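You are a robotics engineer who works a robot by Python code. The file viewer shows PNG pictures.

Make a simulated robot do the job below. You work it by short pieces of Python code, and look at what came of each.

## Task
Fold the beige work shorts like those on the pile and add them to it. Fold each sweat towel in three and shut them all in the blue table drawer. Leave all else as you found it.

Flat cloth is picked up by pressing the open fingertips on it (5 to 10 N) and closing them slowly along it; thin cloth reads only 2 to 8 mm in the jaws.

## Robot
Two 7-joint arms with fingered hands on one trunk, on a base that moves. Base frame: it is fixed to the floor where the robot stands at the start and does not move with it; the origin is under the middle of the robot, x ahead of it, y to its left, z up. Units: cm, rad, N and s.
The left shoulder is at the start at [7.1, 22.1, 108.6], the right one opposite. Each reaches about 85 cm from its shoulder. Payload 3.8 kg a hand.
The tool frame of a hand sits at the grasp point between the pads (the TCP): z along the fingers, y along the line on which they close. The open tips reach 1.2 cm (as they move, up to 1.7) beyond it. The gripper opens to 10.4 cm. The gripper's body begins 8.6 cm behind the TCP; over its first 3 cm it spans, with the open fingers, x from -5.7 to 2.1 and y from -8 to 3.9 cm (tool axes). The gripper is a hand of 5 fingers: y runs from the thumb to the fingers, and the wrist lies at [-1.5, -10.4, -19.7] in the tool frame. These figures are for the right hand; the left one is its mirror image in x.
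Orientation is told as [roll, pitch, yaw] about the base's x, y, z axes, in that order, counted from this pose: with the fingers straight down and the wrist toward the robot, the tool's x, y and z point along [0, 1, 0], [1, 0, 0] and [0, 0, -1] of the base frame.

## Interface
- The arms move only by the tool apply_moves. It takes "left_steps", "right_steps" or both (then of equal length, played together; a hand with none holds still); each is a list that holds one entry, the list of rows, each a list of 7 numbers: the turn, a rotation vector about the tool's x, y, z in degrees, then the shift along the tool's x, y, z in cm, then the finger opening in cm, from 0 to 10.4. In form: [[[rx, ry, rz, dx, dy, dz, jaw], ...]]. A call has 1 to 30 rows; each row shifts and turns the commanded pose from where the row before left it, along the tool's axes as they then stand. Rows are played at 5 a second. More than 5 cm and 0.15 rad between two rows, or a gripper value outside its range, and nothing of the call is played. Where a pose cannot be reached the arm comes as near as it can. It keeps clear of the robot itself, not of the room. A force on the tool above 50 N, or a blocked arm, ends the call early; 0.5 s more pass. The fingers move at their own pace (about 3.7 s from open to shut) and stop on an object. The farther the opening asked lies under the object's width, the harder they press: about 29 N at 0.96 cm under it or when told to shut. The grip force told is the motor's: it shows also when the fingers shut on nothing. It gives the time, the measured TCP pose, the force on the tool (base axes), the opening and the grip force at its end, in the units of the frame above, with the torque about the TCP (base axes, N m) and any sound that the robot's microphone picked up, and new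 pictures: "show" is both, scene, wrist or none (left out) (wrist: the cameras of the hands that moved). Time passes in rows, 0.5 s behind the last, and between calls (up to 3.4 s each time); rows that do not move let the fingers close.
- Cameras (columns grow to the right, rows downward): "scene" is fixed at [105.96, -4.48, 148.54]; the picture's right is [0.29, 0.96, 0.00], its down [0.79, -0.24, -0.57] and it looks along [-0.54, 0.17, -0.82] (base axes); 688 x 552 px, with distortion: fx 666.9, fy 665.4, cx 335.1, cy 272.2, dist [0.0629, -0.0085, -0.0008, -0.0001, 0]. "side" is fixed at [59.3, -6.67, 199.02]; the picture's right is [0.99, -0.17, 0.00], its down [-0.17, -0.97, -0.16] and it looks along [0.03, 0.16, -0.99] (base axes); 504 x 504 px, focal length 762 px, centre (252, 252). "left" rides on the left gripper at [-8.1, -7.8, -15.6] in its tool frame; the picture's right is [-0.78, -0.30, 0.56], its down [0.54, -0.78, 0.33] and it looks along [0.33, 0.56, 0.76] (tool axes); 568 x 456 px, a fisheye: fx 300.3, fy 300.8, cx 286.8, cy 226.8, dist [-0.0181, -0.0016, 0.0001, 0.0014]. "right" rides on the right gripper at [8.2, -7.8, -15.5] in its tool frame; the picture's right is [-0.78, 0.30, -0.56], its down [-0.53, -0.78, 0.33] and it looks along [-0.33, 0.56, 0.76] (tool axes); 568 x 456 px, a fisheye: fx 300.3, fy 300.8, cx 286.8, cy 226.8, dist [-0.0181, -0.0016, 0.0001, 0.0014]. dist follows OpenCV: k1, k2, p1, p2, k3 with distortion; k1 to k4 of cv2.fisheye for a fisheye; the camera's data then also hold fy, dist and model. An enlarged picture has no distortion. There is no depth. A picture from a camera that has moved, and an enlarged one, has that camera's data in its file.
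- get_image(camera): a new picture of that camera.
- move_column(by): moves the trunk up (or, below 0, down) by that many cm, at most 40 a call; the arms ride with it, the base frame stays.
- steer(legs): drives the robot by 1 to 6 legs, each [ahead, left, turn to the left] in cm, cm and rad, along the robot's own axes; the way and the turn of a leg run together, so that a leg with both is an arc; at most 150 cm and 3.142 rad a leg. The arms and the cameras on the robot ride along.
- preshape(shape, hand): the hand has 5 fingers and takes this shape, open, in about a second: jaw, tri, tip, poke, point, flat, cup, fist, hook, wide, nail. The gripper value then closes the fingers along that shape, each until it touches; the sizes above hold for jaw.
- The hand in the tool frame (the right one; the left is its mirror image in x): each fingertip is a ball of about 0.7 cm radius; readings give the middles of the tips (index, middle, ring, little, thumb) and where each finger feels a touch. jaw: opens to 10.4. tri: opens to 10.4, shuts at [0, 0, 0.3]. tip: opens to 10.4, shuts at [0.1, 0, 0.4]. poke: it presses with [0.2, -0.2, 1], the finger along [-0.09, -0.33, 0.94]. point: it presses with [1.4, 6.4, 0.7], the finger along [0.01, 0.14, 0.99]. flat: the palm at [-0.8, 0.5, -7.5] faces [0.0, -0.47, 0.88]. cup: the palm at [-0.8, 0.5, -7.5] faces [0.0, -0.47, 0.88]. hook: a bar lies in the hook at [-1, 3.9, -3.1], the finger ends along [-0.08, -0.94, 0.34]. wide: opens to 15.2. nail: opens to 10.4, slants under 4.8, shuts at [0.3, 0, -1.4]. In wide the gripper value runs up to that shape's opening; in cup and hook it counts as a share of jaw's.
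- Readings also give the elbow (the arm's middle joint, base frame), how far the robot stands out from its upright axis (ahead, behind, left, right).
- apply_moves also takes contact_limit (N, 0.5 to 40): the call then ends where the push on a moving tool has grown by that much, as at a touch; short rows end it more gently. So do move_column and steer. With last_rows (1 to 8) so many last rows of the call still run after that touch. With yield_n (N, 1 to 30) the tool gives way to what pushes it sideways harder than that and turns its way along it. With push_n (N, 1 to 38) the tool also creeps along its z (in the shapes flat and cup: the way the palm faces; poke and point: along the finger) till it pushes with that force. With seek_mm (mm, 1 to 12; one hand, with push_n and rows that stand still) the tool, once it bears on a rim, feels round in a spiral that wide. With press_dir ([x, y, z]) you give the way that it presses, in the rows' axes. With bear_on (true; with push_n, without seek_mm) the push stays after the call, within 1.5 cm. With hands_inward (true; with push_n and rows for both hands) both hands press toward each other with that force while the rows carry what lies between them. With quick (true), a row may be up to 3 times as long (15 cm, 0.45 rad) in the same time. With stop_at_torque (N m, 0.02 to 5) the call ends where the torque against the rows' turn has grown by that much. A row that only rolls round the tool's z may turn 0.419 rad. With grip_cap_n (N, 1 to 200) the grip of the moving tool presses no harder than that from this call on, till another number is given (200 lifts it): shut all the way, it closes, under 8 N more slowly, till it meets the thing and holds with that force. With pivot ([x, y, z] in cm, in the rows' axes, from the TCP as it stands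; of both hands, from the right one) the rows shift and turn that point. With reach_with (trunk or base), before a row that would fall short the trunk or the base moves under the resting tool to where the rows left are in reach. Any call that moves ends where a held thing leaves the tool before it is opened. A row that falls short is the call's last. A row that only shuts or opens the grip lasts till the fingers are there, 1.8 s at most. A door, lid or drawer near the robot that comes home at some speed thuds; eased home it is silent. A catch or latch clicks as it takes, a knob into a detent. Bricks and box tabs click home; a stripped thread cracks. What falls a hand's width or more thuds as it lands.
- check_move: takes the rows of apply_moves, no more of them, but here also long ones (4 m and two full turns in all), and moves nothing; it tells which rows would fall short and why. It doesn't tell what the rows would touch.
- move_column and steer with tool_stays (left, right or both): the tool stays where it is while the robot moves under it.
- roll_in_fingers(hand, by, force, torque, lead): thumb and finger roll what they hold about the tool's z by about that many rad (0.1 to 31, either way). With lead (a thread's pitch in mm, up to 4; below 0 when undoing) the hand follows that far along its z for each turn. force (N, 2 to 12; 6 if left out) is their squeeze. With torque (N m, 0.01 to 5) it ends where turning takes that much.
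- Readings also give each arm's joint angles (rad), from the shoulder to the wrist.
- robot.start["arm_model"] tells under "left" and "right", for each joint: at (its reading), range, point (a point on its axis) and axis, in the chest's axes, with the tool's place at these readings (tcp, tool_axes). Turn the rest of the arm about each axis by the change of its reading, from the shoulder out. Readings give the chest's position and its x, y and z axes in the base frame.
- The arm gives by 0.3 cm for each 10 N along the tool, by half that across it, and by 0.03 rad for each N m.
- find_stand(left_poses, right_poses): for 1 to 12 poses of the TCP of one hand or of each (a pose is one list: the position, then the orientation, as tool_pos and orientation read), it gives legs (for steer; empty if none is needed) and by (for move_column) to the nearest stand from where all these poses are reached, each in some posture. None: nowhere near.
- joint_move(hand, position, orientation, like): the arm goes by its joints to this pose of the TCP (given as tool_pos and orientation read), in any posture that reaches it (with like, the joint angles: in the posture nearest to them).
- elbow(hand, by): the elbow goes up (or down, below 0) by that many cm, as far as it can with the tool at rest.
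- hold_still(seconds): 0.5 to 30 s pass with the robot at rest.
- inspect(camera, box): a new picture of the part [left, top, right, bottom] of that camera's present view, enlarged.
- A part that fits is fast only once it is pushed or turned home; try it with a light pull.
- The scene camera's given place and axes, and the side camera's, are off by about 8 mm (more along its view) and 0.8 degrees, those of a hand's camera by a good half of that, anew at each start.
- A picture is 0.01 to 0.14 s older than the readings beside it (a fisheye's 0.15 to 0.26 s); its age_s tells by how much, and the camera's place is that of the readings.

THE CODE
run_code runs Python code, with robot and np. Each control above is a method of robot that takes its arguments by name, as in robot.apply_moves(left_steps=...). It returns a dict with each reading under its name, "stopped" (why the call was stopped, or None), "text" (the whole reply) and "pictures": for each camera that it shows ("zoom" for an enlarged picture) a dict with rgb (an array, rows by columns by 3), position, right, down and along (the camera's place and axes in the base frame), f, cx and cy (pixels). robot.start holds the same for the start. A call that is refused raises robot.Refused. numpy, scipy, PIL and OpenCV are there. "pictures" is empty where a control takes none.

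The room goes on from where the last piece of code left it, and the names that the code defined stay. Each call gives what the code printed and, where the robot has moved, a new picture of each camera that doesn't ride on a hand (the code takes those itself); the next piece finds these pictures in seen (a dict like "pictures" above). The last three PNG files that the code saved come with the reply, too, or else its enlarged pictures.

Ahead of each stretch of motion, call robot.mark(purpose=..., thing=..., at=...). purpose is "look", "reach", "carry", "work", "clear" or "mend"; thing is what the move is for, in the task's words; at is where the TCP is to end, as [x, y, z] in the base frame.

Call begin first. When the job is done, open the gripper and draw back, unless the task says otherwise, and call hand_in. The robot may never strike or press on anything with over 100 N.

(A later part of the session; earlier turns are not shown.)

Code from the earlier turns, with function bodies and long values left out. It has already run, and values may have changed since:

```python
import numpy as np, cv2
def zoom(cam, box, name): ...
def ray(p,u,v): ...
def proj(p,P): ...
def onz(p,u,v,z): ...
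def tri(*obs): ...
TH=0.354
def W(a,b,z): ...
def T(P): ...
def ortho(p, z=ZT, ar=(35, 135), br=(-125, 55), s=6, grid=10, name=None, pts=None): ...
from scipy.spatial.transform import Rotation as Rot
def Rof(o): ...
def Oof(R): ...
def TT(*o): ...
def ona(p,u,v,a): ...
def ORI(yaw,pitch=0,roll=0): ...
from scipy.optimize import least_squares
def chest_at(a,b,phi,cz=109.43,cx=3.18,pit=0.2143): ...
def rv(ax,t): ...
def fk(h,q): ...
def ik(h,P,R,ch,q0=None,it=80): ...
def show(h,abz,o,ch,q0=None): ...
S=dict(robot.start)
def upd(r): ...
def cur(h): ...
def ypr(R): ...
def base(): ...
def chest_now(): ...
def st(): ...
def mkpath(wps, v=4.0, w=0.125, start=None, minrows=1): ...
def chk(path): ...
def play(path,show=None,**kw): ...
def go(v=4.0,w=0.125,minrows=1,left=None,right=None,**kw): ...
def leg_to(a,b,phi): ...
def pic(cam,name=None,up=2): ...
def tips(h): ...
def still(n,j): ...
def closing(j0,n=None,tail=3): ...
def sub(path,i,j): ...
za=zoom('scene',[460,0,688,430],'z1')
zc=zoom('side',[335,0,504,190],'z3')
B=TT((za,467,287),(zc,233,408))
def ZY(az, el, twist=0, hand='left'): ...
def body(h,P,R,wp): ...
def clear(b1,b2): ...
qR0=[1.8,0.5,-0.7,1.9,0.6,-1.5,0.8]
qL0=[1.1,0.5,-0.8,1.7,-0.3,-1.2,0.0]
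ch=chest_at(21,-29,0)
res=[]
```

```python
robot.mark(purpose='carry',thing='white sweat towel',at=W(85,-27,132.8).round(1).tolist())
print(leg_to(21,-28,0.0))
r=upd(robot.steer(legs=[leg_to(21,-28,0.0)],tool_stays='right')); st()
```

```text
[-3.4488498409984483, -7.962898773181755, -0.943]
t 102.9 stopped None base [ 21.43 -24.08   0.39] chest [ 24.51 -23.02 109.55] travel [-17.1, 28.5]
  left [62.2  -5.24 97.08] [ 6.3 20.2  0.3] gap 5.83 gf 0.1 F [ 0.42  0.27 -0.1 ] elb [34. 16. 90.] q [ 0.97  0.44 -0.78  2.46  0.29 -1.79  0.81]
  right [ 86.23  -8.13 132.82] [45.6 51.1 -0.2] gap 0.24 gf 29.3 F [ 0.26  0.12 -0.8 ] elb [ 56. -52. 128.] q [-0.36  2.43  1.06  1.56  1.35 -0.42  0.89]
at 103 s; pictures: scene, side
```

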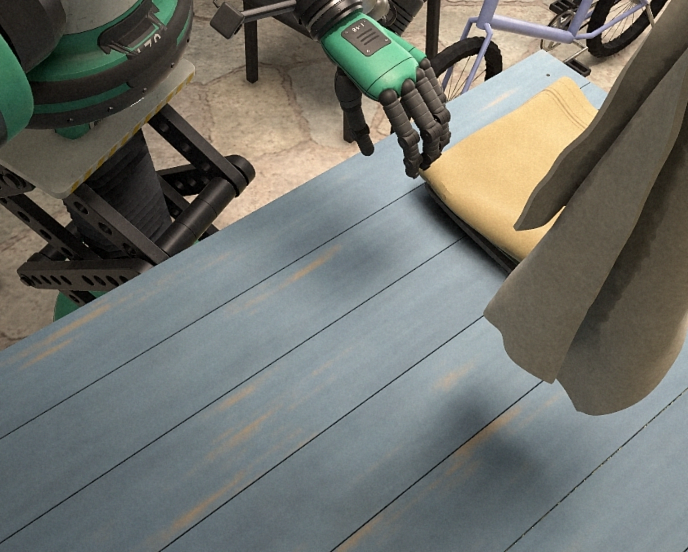

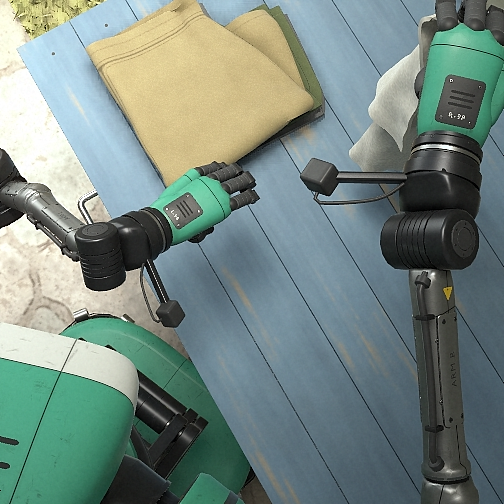

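```python
a0,b0,ph=base()
def loc2tab(f,l,st_=None):
    a0,b0,ph=st_ or base(); return a0+f*np.cos(ph)-l*np.sin(ph), b0+f*np.sin(ph)+l*np.cos(ph)
A=loc2tab(64,-6); print(A)
P=W(*A,133); R=ORI(-10+np.degrees(ph),51,0)
q,e,wp=ik('right',P,R,chest_now(),qR0); print(q.round(2),e,T(wp[3]))
c,Rc=chest_now(); q0=np.array(S['right_joint angles'])
for s in np.linspace(0,1,7):
    p,RR,pts,_=fk('right',q0+(q-q0)*s); print(T(Rc@p+c),ypr(Rc@RR),T(Rc@pts[3]+c).round(0))
```

```text
(np.float64(82.82968830329283), np.float64(-5.051645466344558))
[ 1.99  0.28 -0.95  1.53  0.25 -1.59  0.9 ] 0.010516467019006388 [ 64.47 -36.5  116.28]
[ 86.21  -8.17 132.84] [45.6 51.1 -0.2] [ 56. -52. 128.]
[ 94.78 -38.14 137.78] [ 8.  56.4  7.9] [ 51. -63. 124.]
[ 96.74 -58.45 129.21] [-24.8  46.9  25.7] [ 49. -68. 114.]
[ 99.87 -58.91 116.56] [-31.3  32.3  31. ] [ 53. -66. 105.]
[102.38 -43.01 112.91] [-22.   26.   29.4] [ 60. -58. 102.]
[ 97.57 -21.98 120.82] [-6.6 32.9 20.7] [ 65. -47. 107.]
[ 82.82  -5.06 132.99] [12.6 51.   0. ] [ 64. -36. 116.]
at 103 s; pictures: none, as the robot has not moved
```

```python
A=loc2tab(64,-11); P=W(*A,133.5); R=ORI(-10+np.degrees(ph),51,0)
q,e,wp=ik('right',P,R,chest_now(),qR0)
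robot.mark(purpose='mend',thing='white sweat towel',at=P.round(1).tolist())
try:
    r=upd(robot.joint_move(hand='right',position=P.round(2).tolist(),orientation=Oof(R).round(4).tolist(),like=q.round(3).tolist())); st()
except robot.Refused as ex: print('refused',ex)
```

```text
refused it found no way there; nothing moved
at 103 s; pictures: scene, side
```

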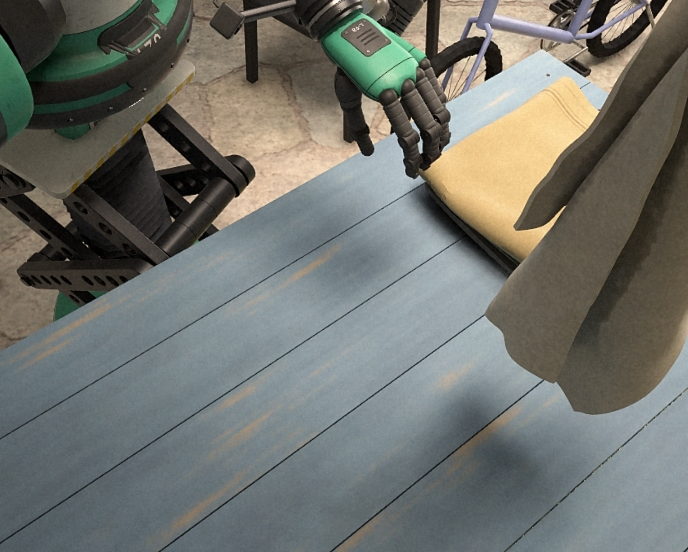

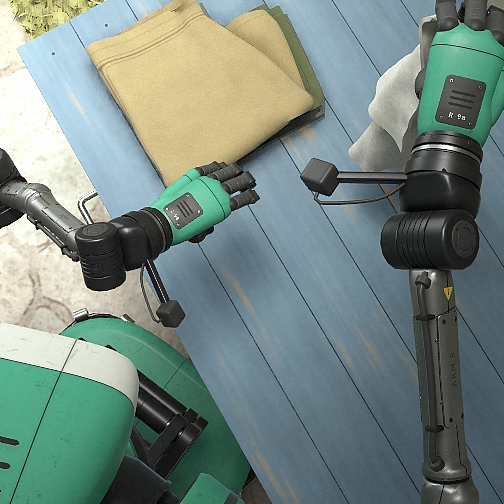

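```python
chn=chest_now(); c,Rc=chn; q0=np.array(S['right_joint angles'])
def jdev(h,q0,q1):
    ps=np.array([Rc@fk(h,q0+(q1-q0)*s)[0]+c for s in np.linspace(0,1,13)])
    d=ps[-1]-ps[0]; tt=np.clip((ps-ps[0])@d/(d@d),0,1)
    return np.linalg.norm(ps-ps[0]-tt[:,None]*d,axis=1).max(), min(ps[0,2],ps[-1,2])-ps[:,2].min(), ps
out=[]
for f in (46,50,54):
  for l in (-36,-42,-48):
    for yw in (-10,10):
      for pt in (45,60):
        A=loc2tab(f,l); P=W(*A,132); R=ORI(yw+np.degrees(ph),pt,0)
        for qs in ([0.9,1.2,0.2,1.9,0.7,-1.3,0.6],[1.3,0.9,0,1.9,0.7,-1.3,0.6]):
            q,e,wp=ik('right',P,R,chn,qs)
            if e<0.1:
                dv,sk,ps=jdev('right',q0,q); out.append((round(dv,1),round(sk,1),f,l,yw,pt,np.round(A),q.round(2)))
out.sort(key=lambda x:x[0]+2*max(0,x[1]-3))
for x in out[:20]: print(*x)
```

```text
7.2 0.0 50 -42 -10 60 [ 84. -44.] [ 0.96  1.23  0.28  2.1   0.83 -1.2   0.5 ]
7.2 0.6 54 -42 -10 60 [ 87. -42.] [ 1.14  1.21  0.03  2.    0.77 -1.13  0.52]
7.5 0.0 46 -42 -10 60 [ 80. -45.] [ 0.86  1.2   0.5   2.18  0.89 -1.3   0.46]
7.8 0.5 50 -42 -10 60 [ 84. -44.] [ 1.07  1.08  0.26  2.1   0.77 -1.3   0.4 ]
7.8 0.0 50 -48 -10 60 [ 86. -49.] [ 0.86  1.19  0.45  1.97  0.92 -1.14  0.3 ]
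7.8 0.0 54 -48 -10 60 [ 90. -48.] [ 1.01  1.22  0.21  1.88  0.88 -1.04  0.34]
8.1 0.0 46 -48 -10 60 [ 82. -51.] [ 0.77  1.16  0.64  2.05  0.97 -1.25  0.27]
8.2 0.1 46 -36 -10 60 [ 78. -40.] [ 1.04  1.32  0.23  2.28  0.85 -1.33  0.7 ]
8.2 0.2 54 -42 10 60 [ 87. -42.] [ 1.05  1.16  0.22  1.82  1.28 -1.    0.08]
8.3 0.4 54 -48 -10 60 [ 90. -48.] [ 1.09  1.08  0.23  1.87  0.81 -1.14  0.24]
8.4 0.0 46 -42 -10 60 [ 80. -45.] [ 0.99  1.09  0.43  2.18  0.84 -1.39  0.39]
8.4 0.0 50 -42 10 60 [ 84. -44.] [ 0.92  1.14  0.43  1.91  1.3  -1.1   0.1 ]
8.4 0.0 50 -48 -10 60 [ 86. -49.] [ 0.97  1.09  0.41  1.97  0.87 -1.22  0.23]
8.5 0.2 50 -36 10 60 [ 81. -38.] [ 1.    1.15  0.3   2.05  1.17 -1.1   0.3 ]
8.7 0.8 50 -36 -10 60 [ 81. -38.] [ 1.24  1.26 -0.04  2.2   0.75 -1.29  0.69]
8.8 0.0 46 -48 -10 60 [ 82. -51.] [ 0.91  1.07  0.57  2.05  0.92 -1.32  0.21]
8.9 0.0 46 -42 10 60 [ 80. -45.] [ 0.84  1.12  0.61  2.    1.33 -1.2   0.11]
9.0 0.0 46 -36 10 60 [ 78. -40.] [ 0.91  1.13  0.48  2.14  1.22 -1.2   0.31]
9.0 0.2 50 -42 10 60 [ 84. -44.] [ 1.02  1.04  0.41  1.92  1.23 -1.2   0.06]
9.1 0.0 46 -48 -10 45 [ 82. -51.] [ 1.08  1.43  0.26  1.87  1.19 -1.37  0.33]
at 103 s; pictures: none, as the robot has not moved
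```

```python
A=loc2tab(52,-35); P=W(*A,132.5); R=ORI(-10+np.degrees(ph),56,0)
q,e,wp=ik('right',P,R,chn,[1.4,0.8,0,1.9,0.7,-1.3,0.6]); print(A,q.round(2),e,jdev('right',q0,q)[:2])
robot.mark(purpose='carry',thing='white sweat towel',at=P.round(1).tolist())
try:
    r=upd(robot.joint_move(hand='right',position=P.round(2).tolist(),orientation=Oof(R).round(4).tolist(),like=q.round(3).tolist())); st()
    if S['right_joint angles'][1]<1.35 and S['right_joint angles'][0]>0.9:
        r=upd(robot.steer(legs=[leg_to(21,-33,0.0)],tool_stays='right')); st()
    l3=pic('left','left'); r3=pic('right','right')
except robot.Refused as ex: print('refused',ex)
```

```text
(np.float64(82.88178237123373), np.float64(-36.43631188496506)) [ 1.41  0.96 -0.11  2.1   0.63 -1.5   0.5 ] 0.002574429269884501 (np.float64(15.588774045702998), np.float64(3.403213866671564))
t 105.8 stopped None base [ 21.43 -24.08   0.39] chest [ 24.53 -23.06 109.61] travel [-17.1, 28.5]
  left [62.21 -5.26 97.07] [ 6.3 20.2  0.3] gap 5.83 gf 0.0 F [ 0.54  0.01 -0.2 ] elb [34. 16. 90.] q [ 0.97  0.44 -0.78  2.46  0.29 -1.79  0.81]
  right [ 82.86 -36.44 132.5 ] [12.5 55.9  0.2] gap 0.24 gf 28.9 F [ 0.22  0.02 -0.6 ] elb [ 35. -62. 131.] q [ 0.74  2.5  -0.05  2.1   1.01 -0.44  1.54]
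at 107 s; pictures: scene, side, left.png, right.png
```

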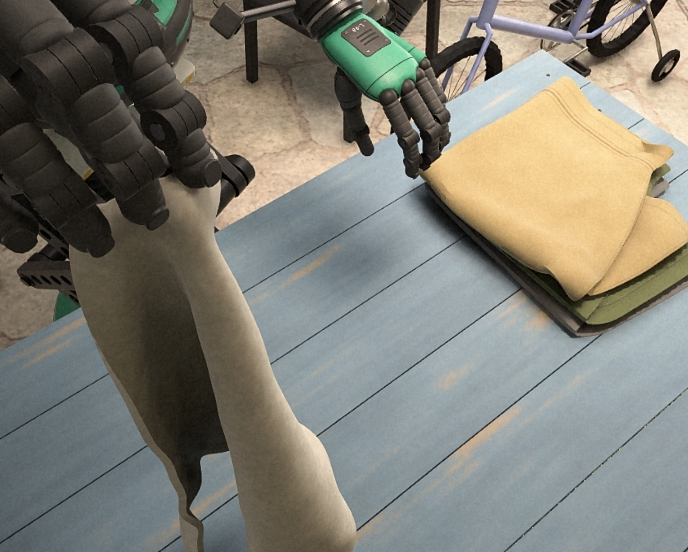

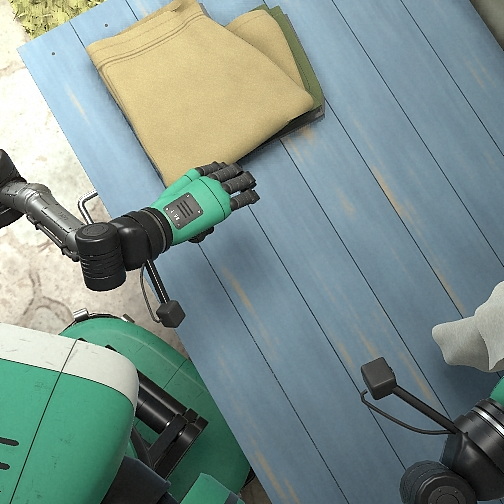

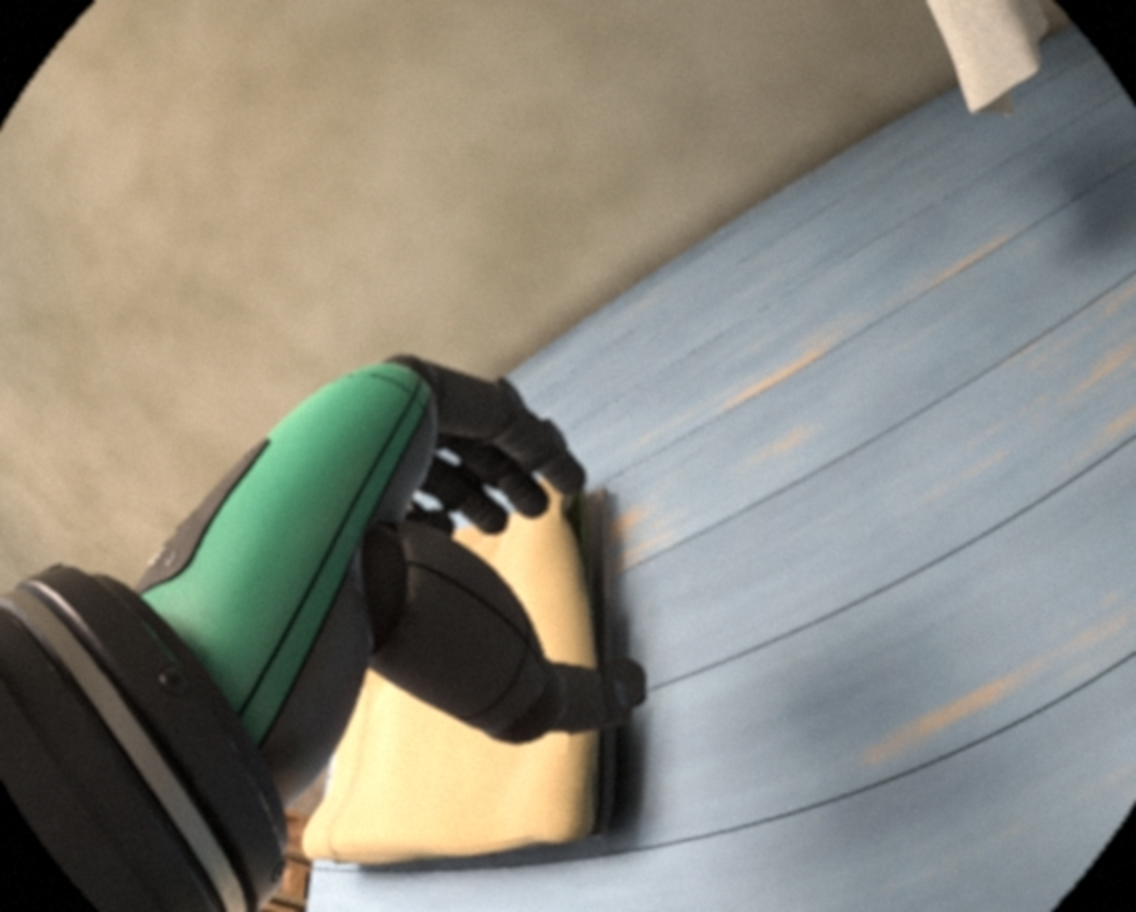

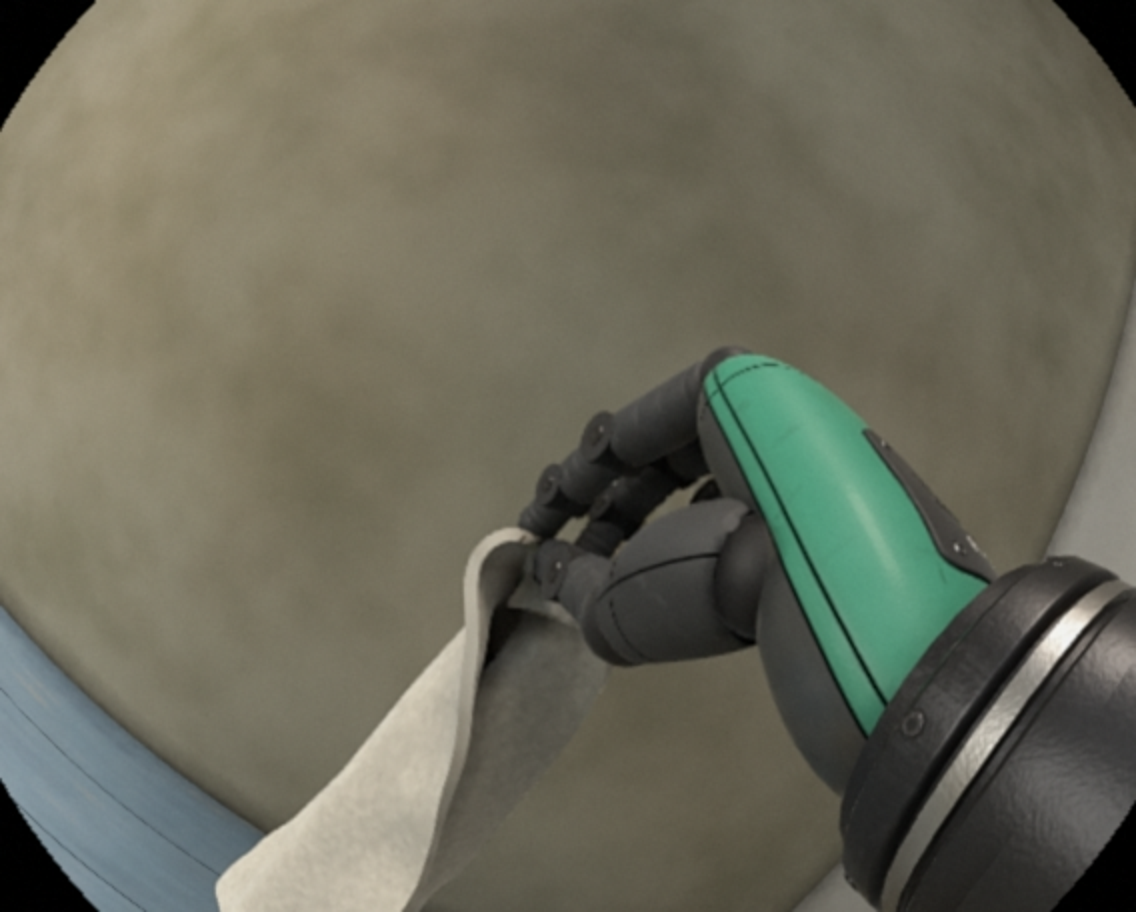

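```python
def selfmotion(h,sign,n=40,step=0.08):
    c,Rc=chest_now(); P,R=cur(h); q=np.array(S[h+'_joint angles']); prev=None; out=[]
    p0,R0_,_,_=fk(h,q)
    for k in range(n):
        pp,RR,pts,axs=fk(h,q); J=np.vstack([np.cross(axs,pp-pts).T,25*axs.T])
        nv=np.linalg.svd(J)[2][-1]
        if prev is None:
            dz=(Rc@(fk(h,q+1e-3*nv)[2][3]-pts[3]))[2]; nv*=np.sign(dz)*sign
        elif nv@prev<0: nv=-nv
        prev=nv; q=q+step*nv
        for _ in range(2):
            pp,RR,pts,axs=fk(h,q); J=np.vstack([np.cross(axs,pp-pts).T,25*axs.T])
            q=q+np.linalg.pinv(J)@np.r_[p0-pp,25*Rot.from_matrix(R0_@RR.T).as_rotvec()]
        out.append((q.round(2),T(Rc@pts[3]+c).round(0)))
    return out
for x in selfmotion('right',-1,60,0.12)[::4]: print(*x)
```

```text
[ 0.74  2.43 -0.02  2.1   1.03 -0.5   1.47] [ 36. -63. 129.]
[ 0.72  2.14  0.14  2.1   1.04 -0.73  1.23] [ 41. -66. 124.]
[ 0.56  1.89  0.4   2.1   0.99 -0.93  1.06] [ 46. -68. 119.]
[ 0.28  1.78  0.74  2.1   0.95 -1.03  0.98] [ 49. -67. 117.]
[-0.04  1.73  1.09  2.1   0.93 -1.08  0.93] [ 51. -67. 115.]
[-0.37  1.71  1.43  2.1   0.91 -1.12  0.9 ] [ 52. -67. 114.]
[-0.7   1.72  1.78  2.1   0.89 -1.15  0.87] [ 52. -66. 114.]
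[-1.02  1.74  2.13  2.1   0.87 -1.19  0.84] [ 54. -66. 113.]
[-1.34  1.79  2.47  2.1   0.84 -1.24  0.79] [ 55. -65. 111.]
[-1.61  1.93  2.8   2.1   0.77 -1.35  0.68] [ 58. -62. 109.]
[-1.73  2.2   3.04  2.1   0.62 -1.5   0.49] [ 62. -57. 105.]
[-1.74  2.5   3.19  2.1   0.43 -1.64  0.26] [ 64. -49. 103.]
[-1.7   2.8   3.31  2.1   0.21 -1.73 -0.  ] [ 65. -41. 102.]
[-1.63  3.09  3.44  2.1  -0.02 -1.75 -0.27] [ 64. -33. 104.]
[-1.53  3.36  3.58  2.1  -0.25 -1.72 -0.54] [ 61. -26. 107.]
at 107 s; pictures: none, as the robot has not moved
```

```python
chn=chest_now(); c,Rc=chn; q0=np.array(S['right_joint angles']); P,R=cur('right')
for qs in ([1.0,1.35,0.2,2.1,0.7,-1.3,0.6],[1.2,1.15,0.1,2.1,0.7,-1.3,0.6],[1.4,0.9,0,1.9,0.7,-1.3,0.6],[2,1.3,-0.8,2.1,0.9,-1,0.9]):
    q,e,wp=ik('right',P+1e-3,R,chn,qs); ps=jdev('right',q0,q)[2]
    print(q.round(2),round(e,2),np.linalg.norm(ps-ps[0],axis=1).max().round(1),(ps[0,2]-ps[:,2].min()).round(1),T(wp[3]).round(0))
for f,l in ((48,-37),(46,-38),(46,-41)):
    A=loc2tab(f,l); q,e,wp=ik('right',W(*A,132),R,chn,q0)
    Ssave=dict(S); S['right_joint angles']=q.tolist()
    m=selfmotion('right',-1,40,0.12); S.update(Ssave)
    print(f,l,np.round(A),[x[0][:3].tolist() for x in m[::6]])
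```

```text
[ 1.49  1.15 -0.27  2.1   0.74 -1.38  0.64] 0.0 8.7 0.7 [ 59. -61. 108.]
[ 1.46  1.12 -0.23  2.1   0.72 -1.41  0.62] 0.0 8.5 0.6 [ 59. -61. 107.]
[ 1.42  0.99 -0.13  2.1   0.65 -1.48  0.53] 0.0 8.1 0.4 [ 61. -58. 106.]
[ 1.98  1.39 -0.86  2.1   0.86 -1.21  0.82] 0.0 13.2 2.3 [ 54. -65. 112.]
48 -37 [ 80. -40.] [[0.95, 2.44, -0.17], [1.04, 1.95, -0.04], [0.84, 1.62, 0.3], [0.34, 1.59, 0.81], [-0.17, 1.59, 1.32], [-0.68, 1.59, 1.83], [-1.19, 1.59, 2.34]]
46 -38 [ 78. -42.] [[1.06, 2.44, -0.24], [1.23, 1.96, -0.19], [1.66, 1.66, -0.48], [2.17, 1.62, -0.98], [2.69, 1.61, -1.48], [3.2, 1.62, -1.99], [3.72, 1.64, -2.49]]
46 -41 [ 80. -44.] [[1.08, 2.43, -0.32], [1.33, 1.98, -0.32], [1.8, 1.73, -0.66], [2.33, 1.67, -1.14], [2.85, 1.66, -1.64], [3.37, 1.68, -2.13], [3.89, 1.76, -2.6]]
at 107 s; pictures: none, as the robot has not moved
```

```python
P,R=cur('right'); q,e,wp=ik('right',P,R,chn,[1.4,0.9,0,1.9,0.7,-1.3,0.6])
robot.mark(purpose='mend',thing='white sweat towel',at=P.round(1).tolist())
try:
    r=upd(robot.joint_move(hand='right',position=P.round(2).tolist(),orientation=Oof(R).round(4).tolist(),like=q.round(3).tolist())); st()
    if S['right_joint angles'][1]<1.35 and S['right_joint angles'][0]>0.9:
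        robot.mark(purpose='carry',thing='white sweat towel',at=P.round(1).tolist())
        r=upd(robot.steer(legs=[leg_to(21,-33,0.0)],tool_stays='right')); st()
    l3=pic('left','left'); r3=pic('right','right')
except robot.Refused as ex: print('refused',ex)
```

```text
t 107.4 stopped None base [ 21.43 -24.08   0.39] chest [ 24.56 -23.08 109.57] travel [-17.1, 28.5]
  left [62.23 -5.29 97.12] [ 6.3 20.2  0.3] gap 5.83 gf 0.1 F [ 0.44  0.05 -0.4 ] elb [34. 16. 90.] q [ 0.97  0.44 -0.78  2.46  0.29 -1.79  0.81]
  right [ 82.9  -36.45 132.54] [12.4 55.9  0.3] gap 0.24 gf 28.7 F [ 0.13  0.06 -0.5 ] elb [ 36. -62. 130.] q [ 0.74  2.46 -0.03  2.1   1.03 -0.48  1.48]
at 108 s; pictures: scene, side, left.png, right.png
```

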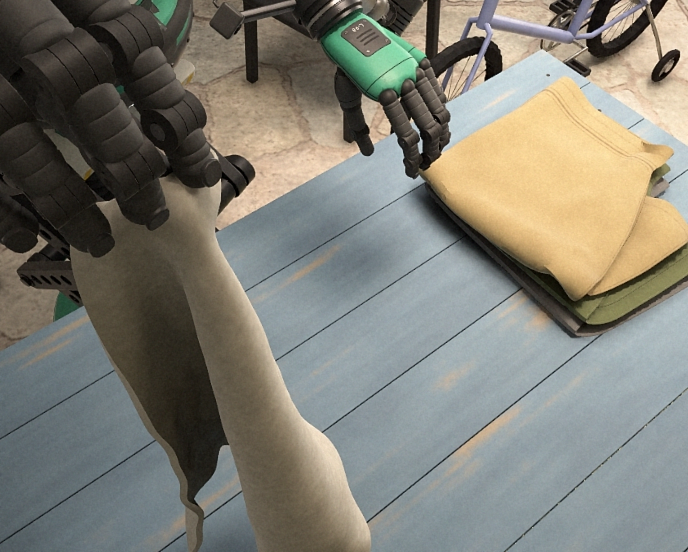

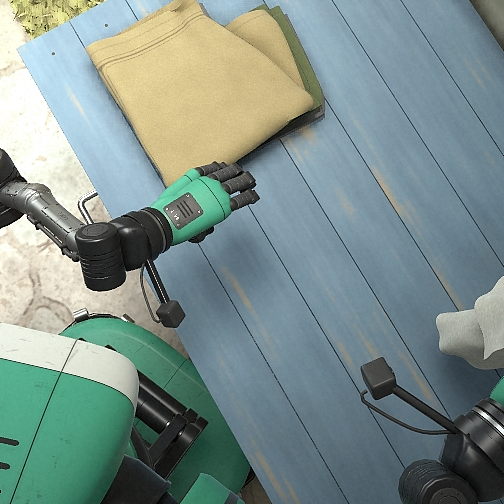

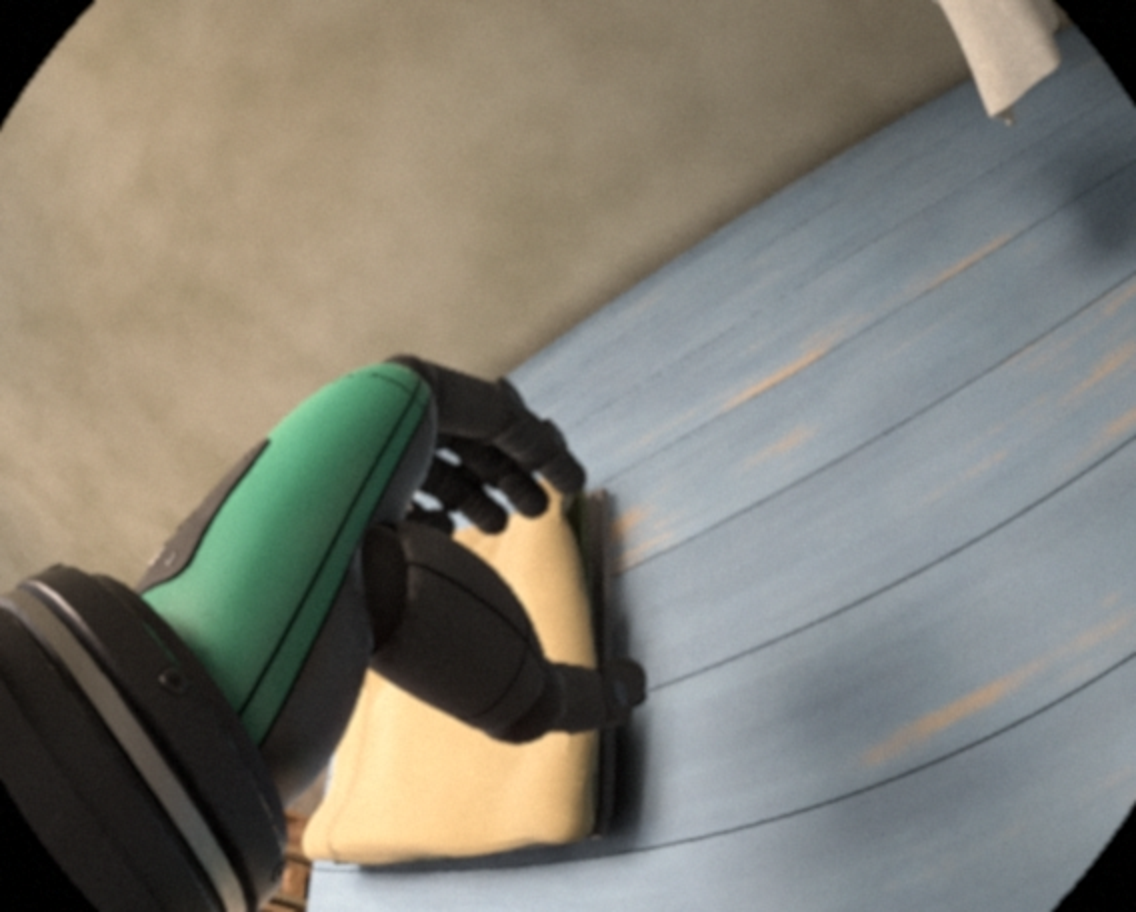

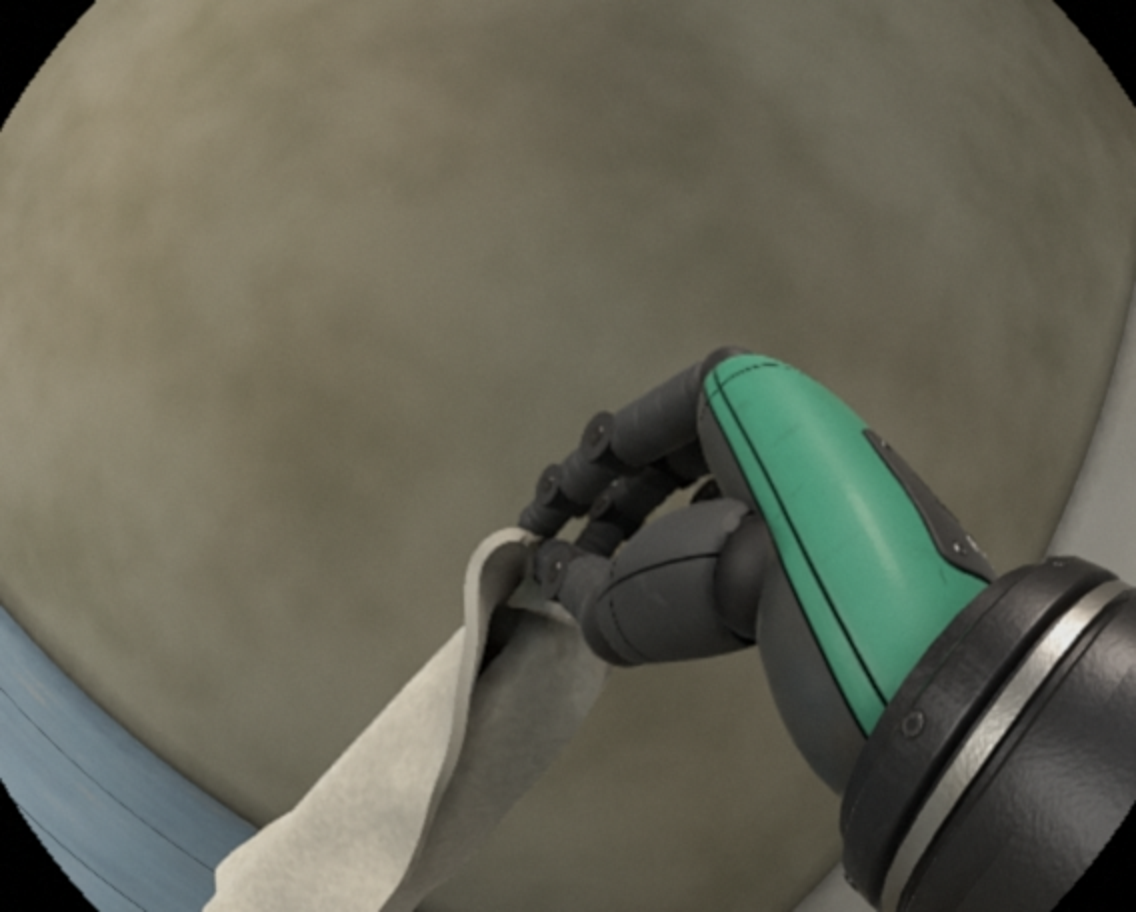

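```python
chn=chest_now(); c,Rc=chn; P,R=cur('right')
qg=np.array([1.1,np.pi/2,0.1,2.15,0.9,-1.1,0.9])
def resid(x):
    q=np.r_[1.1,np.pi/2,x[:5]]; p,RR,_,_=fk('right',q)
    Pt=W(x[5],x[6],132.3)
    return np.r_[Rc@p+c-Pt,25*Rot.from_matrix(R@(Rc@RR).T).as_rotvec(),0.01*(x[5]-T(P)[0]),0.01*(x[6]-T(P)[1])]
s=least_squares(resid,np.r_[qg[2:],80,-40]); print(s.x.round(2),s.fun.round(2))
tgt=(s.x[5],s.x[6],132.3)
go(right=[(tgt,None,0)],v=2); st()
r=upd(robot.elbow(hand='right',by=-26)); print(r['text'][:300]); st()
```

```text
[ 6.000e-02  2.150e+00  1.010e+00 -1.130e+00  7.600e-01  8.069e+01
 -4.113e+01] [-0.   -0.   -0.   -0.    0.   -0.   -0.02 -0.05]
t 112.8 stopped None base [ 21.43 -24.08   0.39] chest [ 24.54 -23.05 109.52] travel [-17.1, 28.5]
  left [62.21 -5.25 97.08] [ 6.3 20.2  0.3] gap 5.83 gf 0.1 F [ 0.34 -0.23  0.1 ] elb [34. 16. 90.] q [ 0.97  0.44 -0.78  2.46  0.29 -1.8   0.81]
  right [ 80.66 -41.11 132.2 ] [12.6 55.9  0.1] gap 0.24 gf 29.2 F [ 0.43 -0.27 -0.3 ] elb [ 35. -67. 124.] q [ 1.    2.3  -0.17  2.15  1.19 -0.54  1.15]
time_s: 114.5
left_tool_pos: [60.16, 16.62, 97.08]
left_orientation: [0.005, -0.353, 0.464]
left_ft_force: [0.1, -0.2, -0.1]
left_ft_torque: [0.02, 0.0, 0.02]
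left_finger_gap: 5.83
left_finger_force: 0.0
left_shape: jaw
left_fingertips: [[-0.68, 3.72, 0.44], [1.19, 3.66, 0.48], [2.76, 3.73, -0.01], 
t 114.5 stopped None base [ 21.43 -24.08   0.39] chest [ 24.5  -23.06 109.57] travel [-17.1, 28.5]
  left [62.19 -5.27 97.08] [ 6.3 20.2  0.3] gap 5.83 gf 0.0 F [ 0.02 -0.22 -0.1 ] elb [34. 16. 90.] q [ 0.97  0.44 -0.78  2.46  0.29 -1.79  0.81]
  right [ 80.68 -41.13 132.29] [12.5 56.   0.1] gap 0.24 gf 29.2 F [ 0.06 -0.13 -0.6 ] elb [ 49. -68. 111.] q [ 1.21  1.59 -0.06  2.15  1.01 -1.12  0.77]
at 115 s; pictures: scene, side
```

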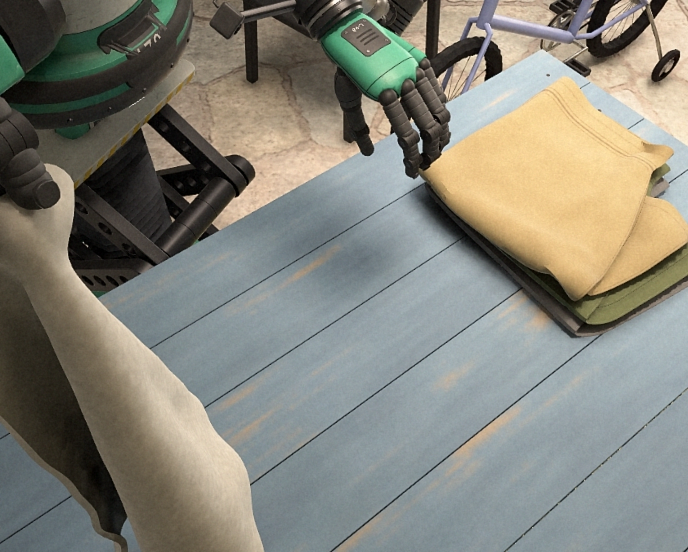

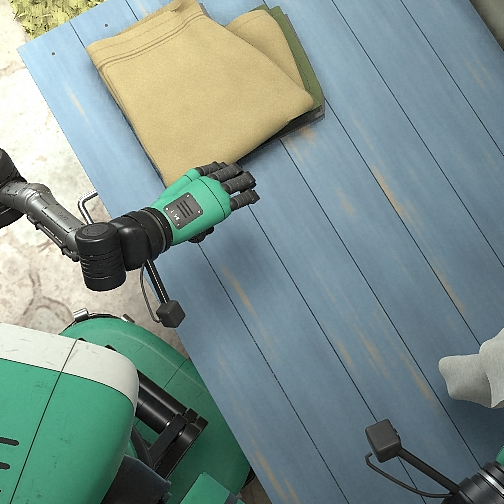

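```python
robot.mark(purpose='carry',thing='white sweat towel',at=cur('right')[0].round(1).tolist())
r=upd(robot.steer(legs=[leg_to(20.5,-33,0.0)],tool_stays='right')); st()
l3=pic('left','left'); r3=pic('right','right')
```

```text
t 118.5 stopped None base [ 20.79 -33.39   0.  ] chest [ 23.86 -33.15 109.54] travel [-17.1, 28.5]
  left [ 65.48 -31.14  97.05] [-16.2  20.2   0.2] gap 5.83 gf 0.0 F [ 0.   0.  -0.6] elb [48. -1. 90.] q [ 0.97  0.44 -0.78  2.46  0.29 -1.79  0.81]
  right [ 80.68 -40.95 132.23] [12.5 55.9  0.1] gap 0.24 gf 28.9 F [ 0.49 -0.4  -0.7 ] elb [ 54. -69. 110.] q [ 1.75  0.54 -0.7   1.87  0.51 -1.31  0.73]
at 119 s; pictures: scene, side, left.png, right.png
```

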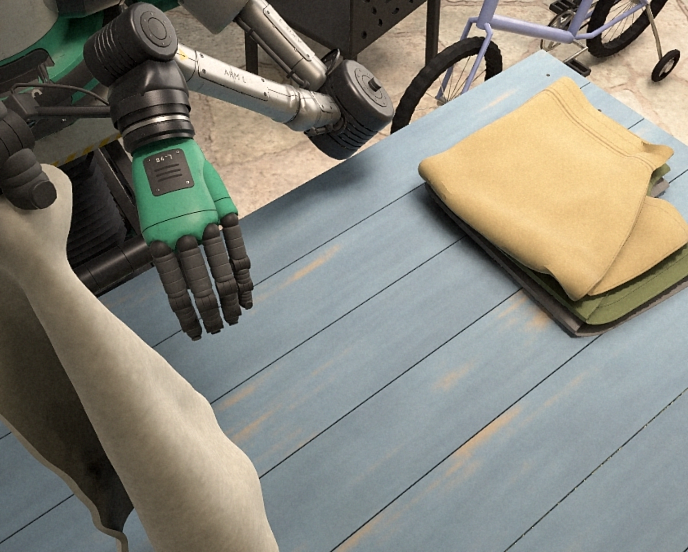

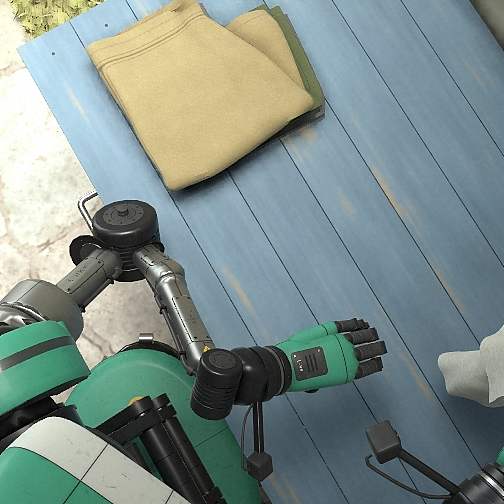

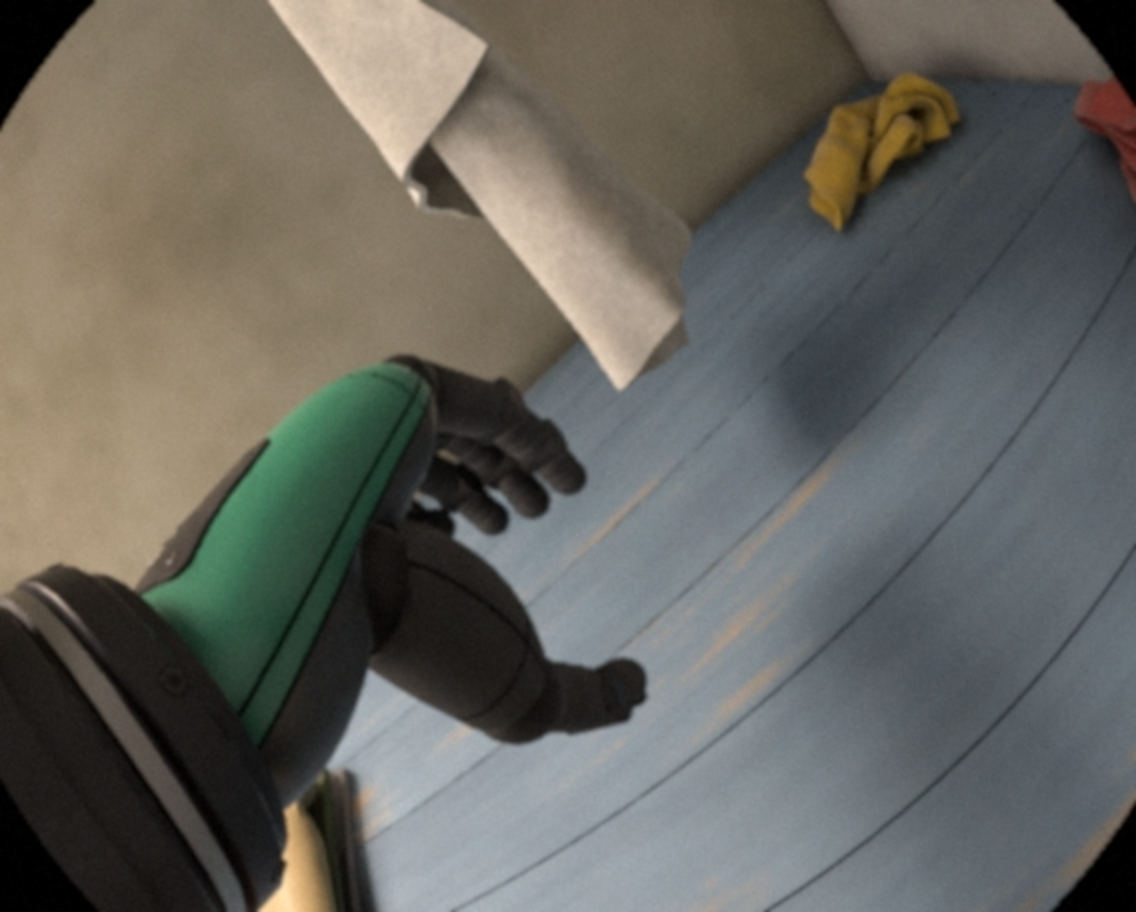

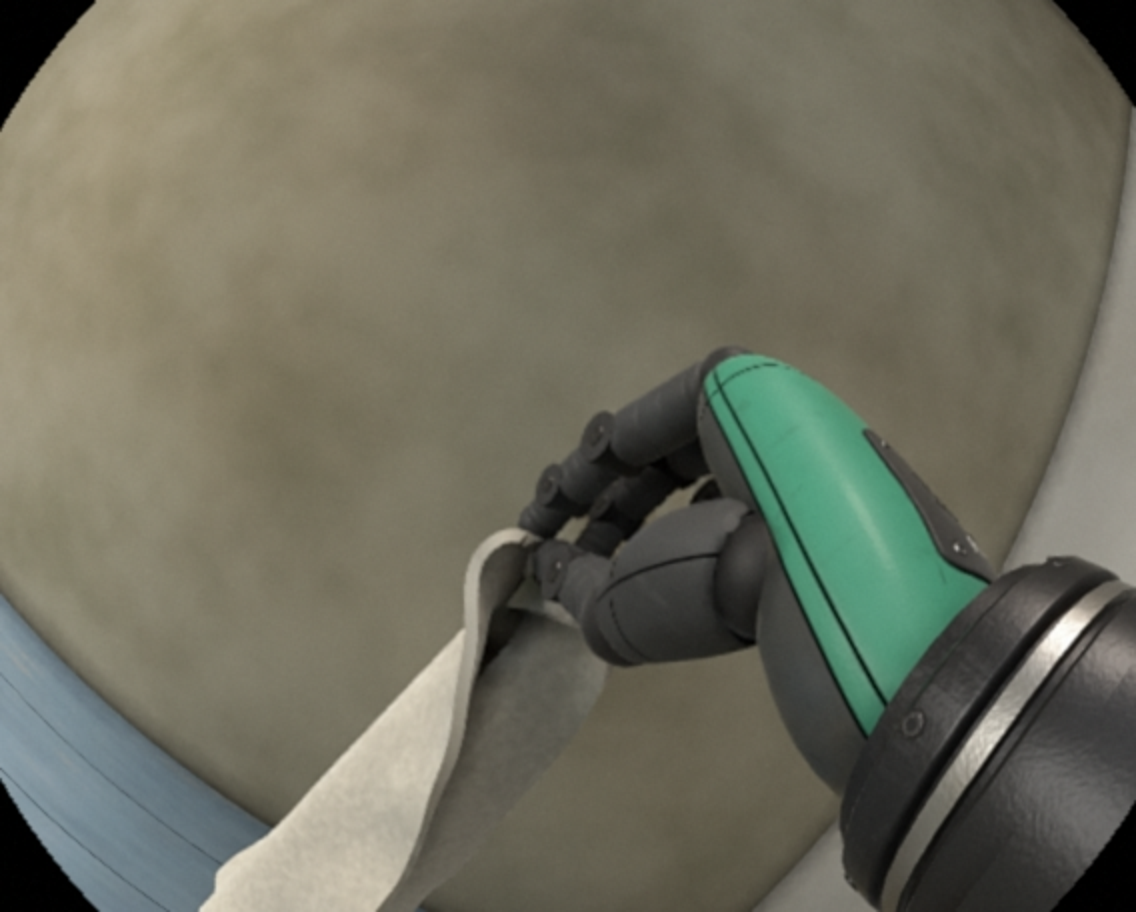

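```python
RL=ZY(15,0,hand='right')
path=mkpath({'right':[((85,-31,132.3),(-15,55,0),0)],'left':[((69.5,-32.2,111.5),RL,5.5)]},v=3,w=0.125)
n,t=chk(path); print(n,t[:400])
if t.startswith('every'):
    robot.mark(purpose='reach',thing='free corner of the white sweat towel',at=W(80.5,-29.2,111.5).round(1).tolist())
    r=play(path); st()
    l3=pic('left','left'); r3=pic('right','right')
```

```text
14 every row is in reach
left fingertips at the last pose, as now bent (base frame): [[78.8, -8.9, 110.9], [78.8, -8.9, 112.6], [78.5, -9.3, 114.3], [77.6, -10.0, 115.8], [74.4, -2.9, 111.5]]
right fingertips at the last pose, as now bent (base frame): [[91.4, 1.4, 132.9], [91.5, -0.7, 133.0], [91.0, -2.4, 132.6], [90.2, -4.0, 133.5], [90.5, 0.5, 132.3]]
t 123.6 stopped None base [ 20.79 -33.39   0.  ] chest [ 23.82 -33.16 109.59] travel [-17.1, 28.5]
  left [ 69.39 -32.28 111.54] [-75.1  -0.   90.3] gap 5.48 gf 0.0 F [ 0.46 -0.49 -0.5 ] elb [ 52.   4. 105.] q [ 1.6   0.65 -1.26  2.48  0.1  -1.43 -0.24]
  right [ 84.94 -31.02 132.31] [-15.1  54.9   0.2] gap 0.24 gf 29.1 F [ 0.02 -0.22 -0.5 ] elb [ 56. -53. 117.] q [ 2.    0.02 -1.01  1.33  0.02 -1.64  0.98]
at 124 s; pictures: scene, side, left.png, right.png
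```

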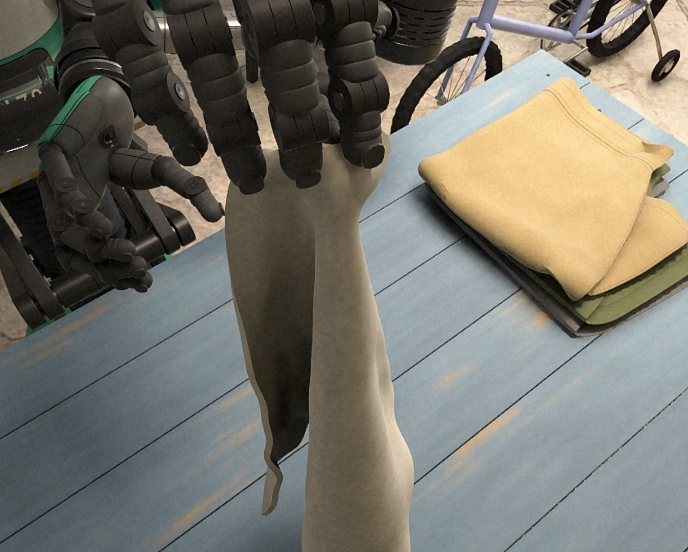

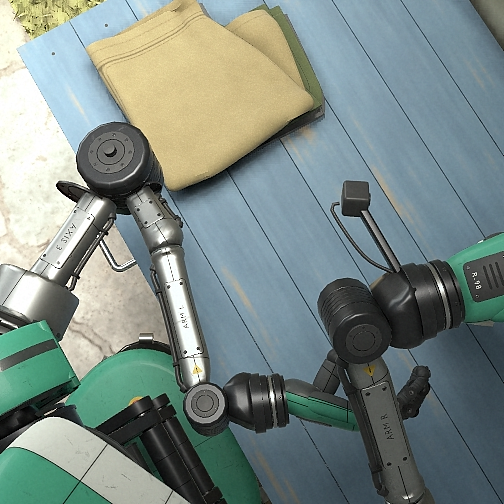

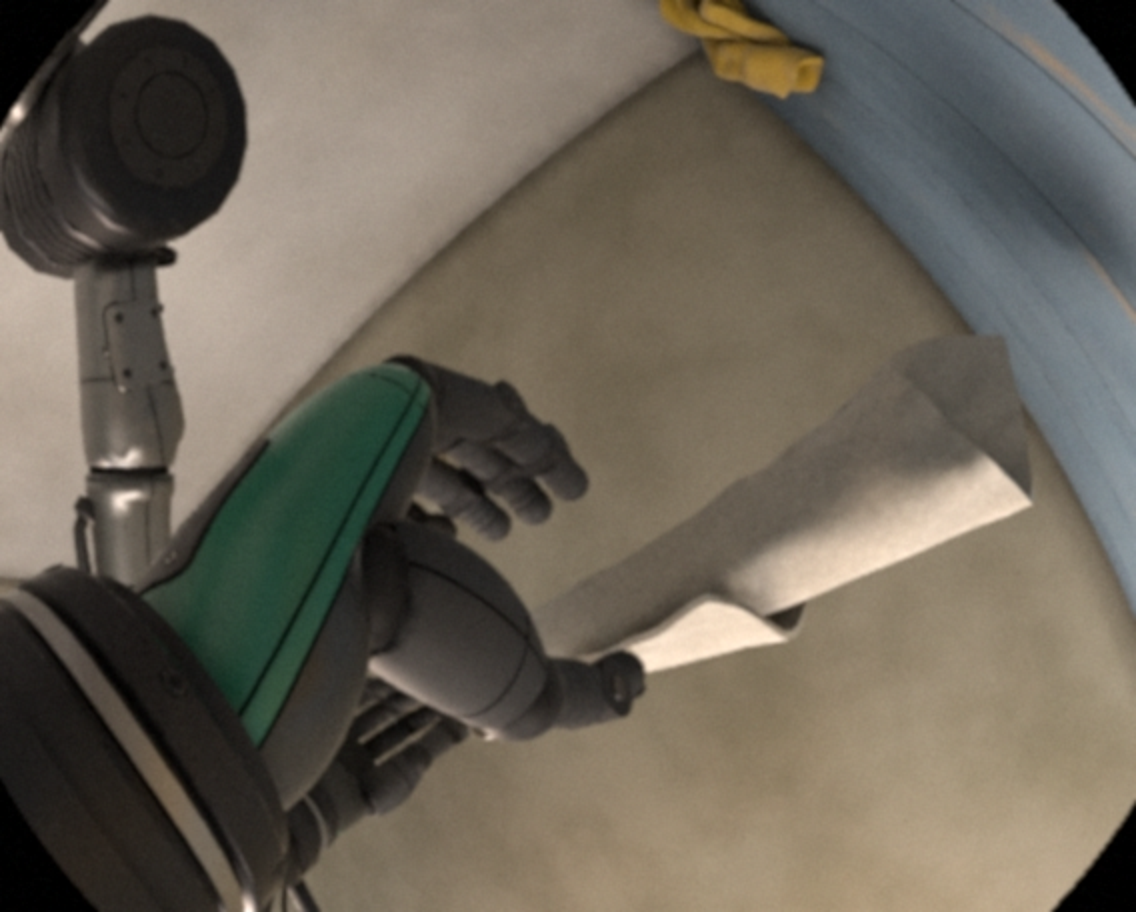

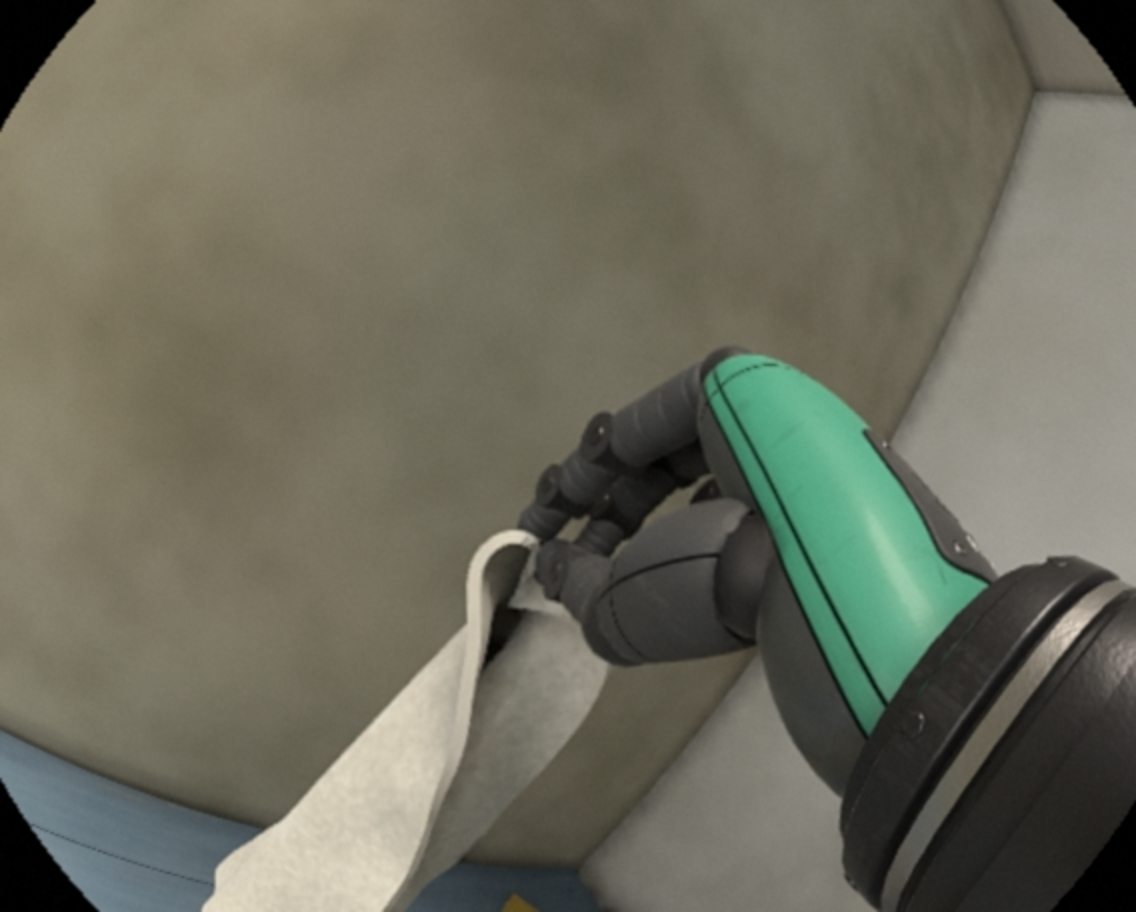

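```python
za=zoom('left',[300,250,420,370],'z1')
zb=zoom('right',[60,400,300,456],'z2')
print(proj(za,W(79.1,-29.5,110.7)),proj(zb,W(79.1,-29.5,110.7)),tips('left'))
```

```text
[236.57540758 200.32828638] [224.43852864 583.79691682] [array([ 70.68, -35.54, 110.92]), array([ 70.67, -35.63, 112.71]), array([ 70.32, -35.73, 114.25]), array([ 69.15, -36.17, 115.86]), array([ 68.77, -28.82, 111.5 ])]
at 128 s; pictures: z1.png, z2.png
```

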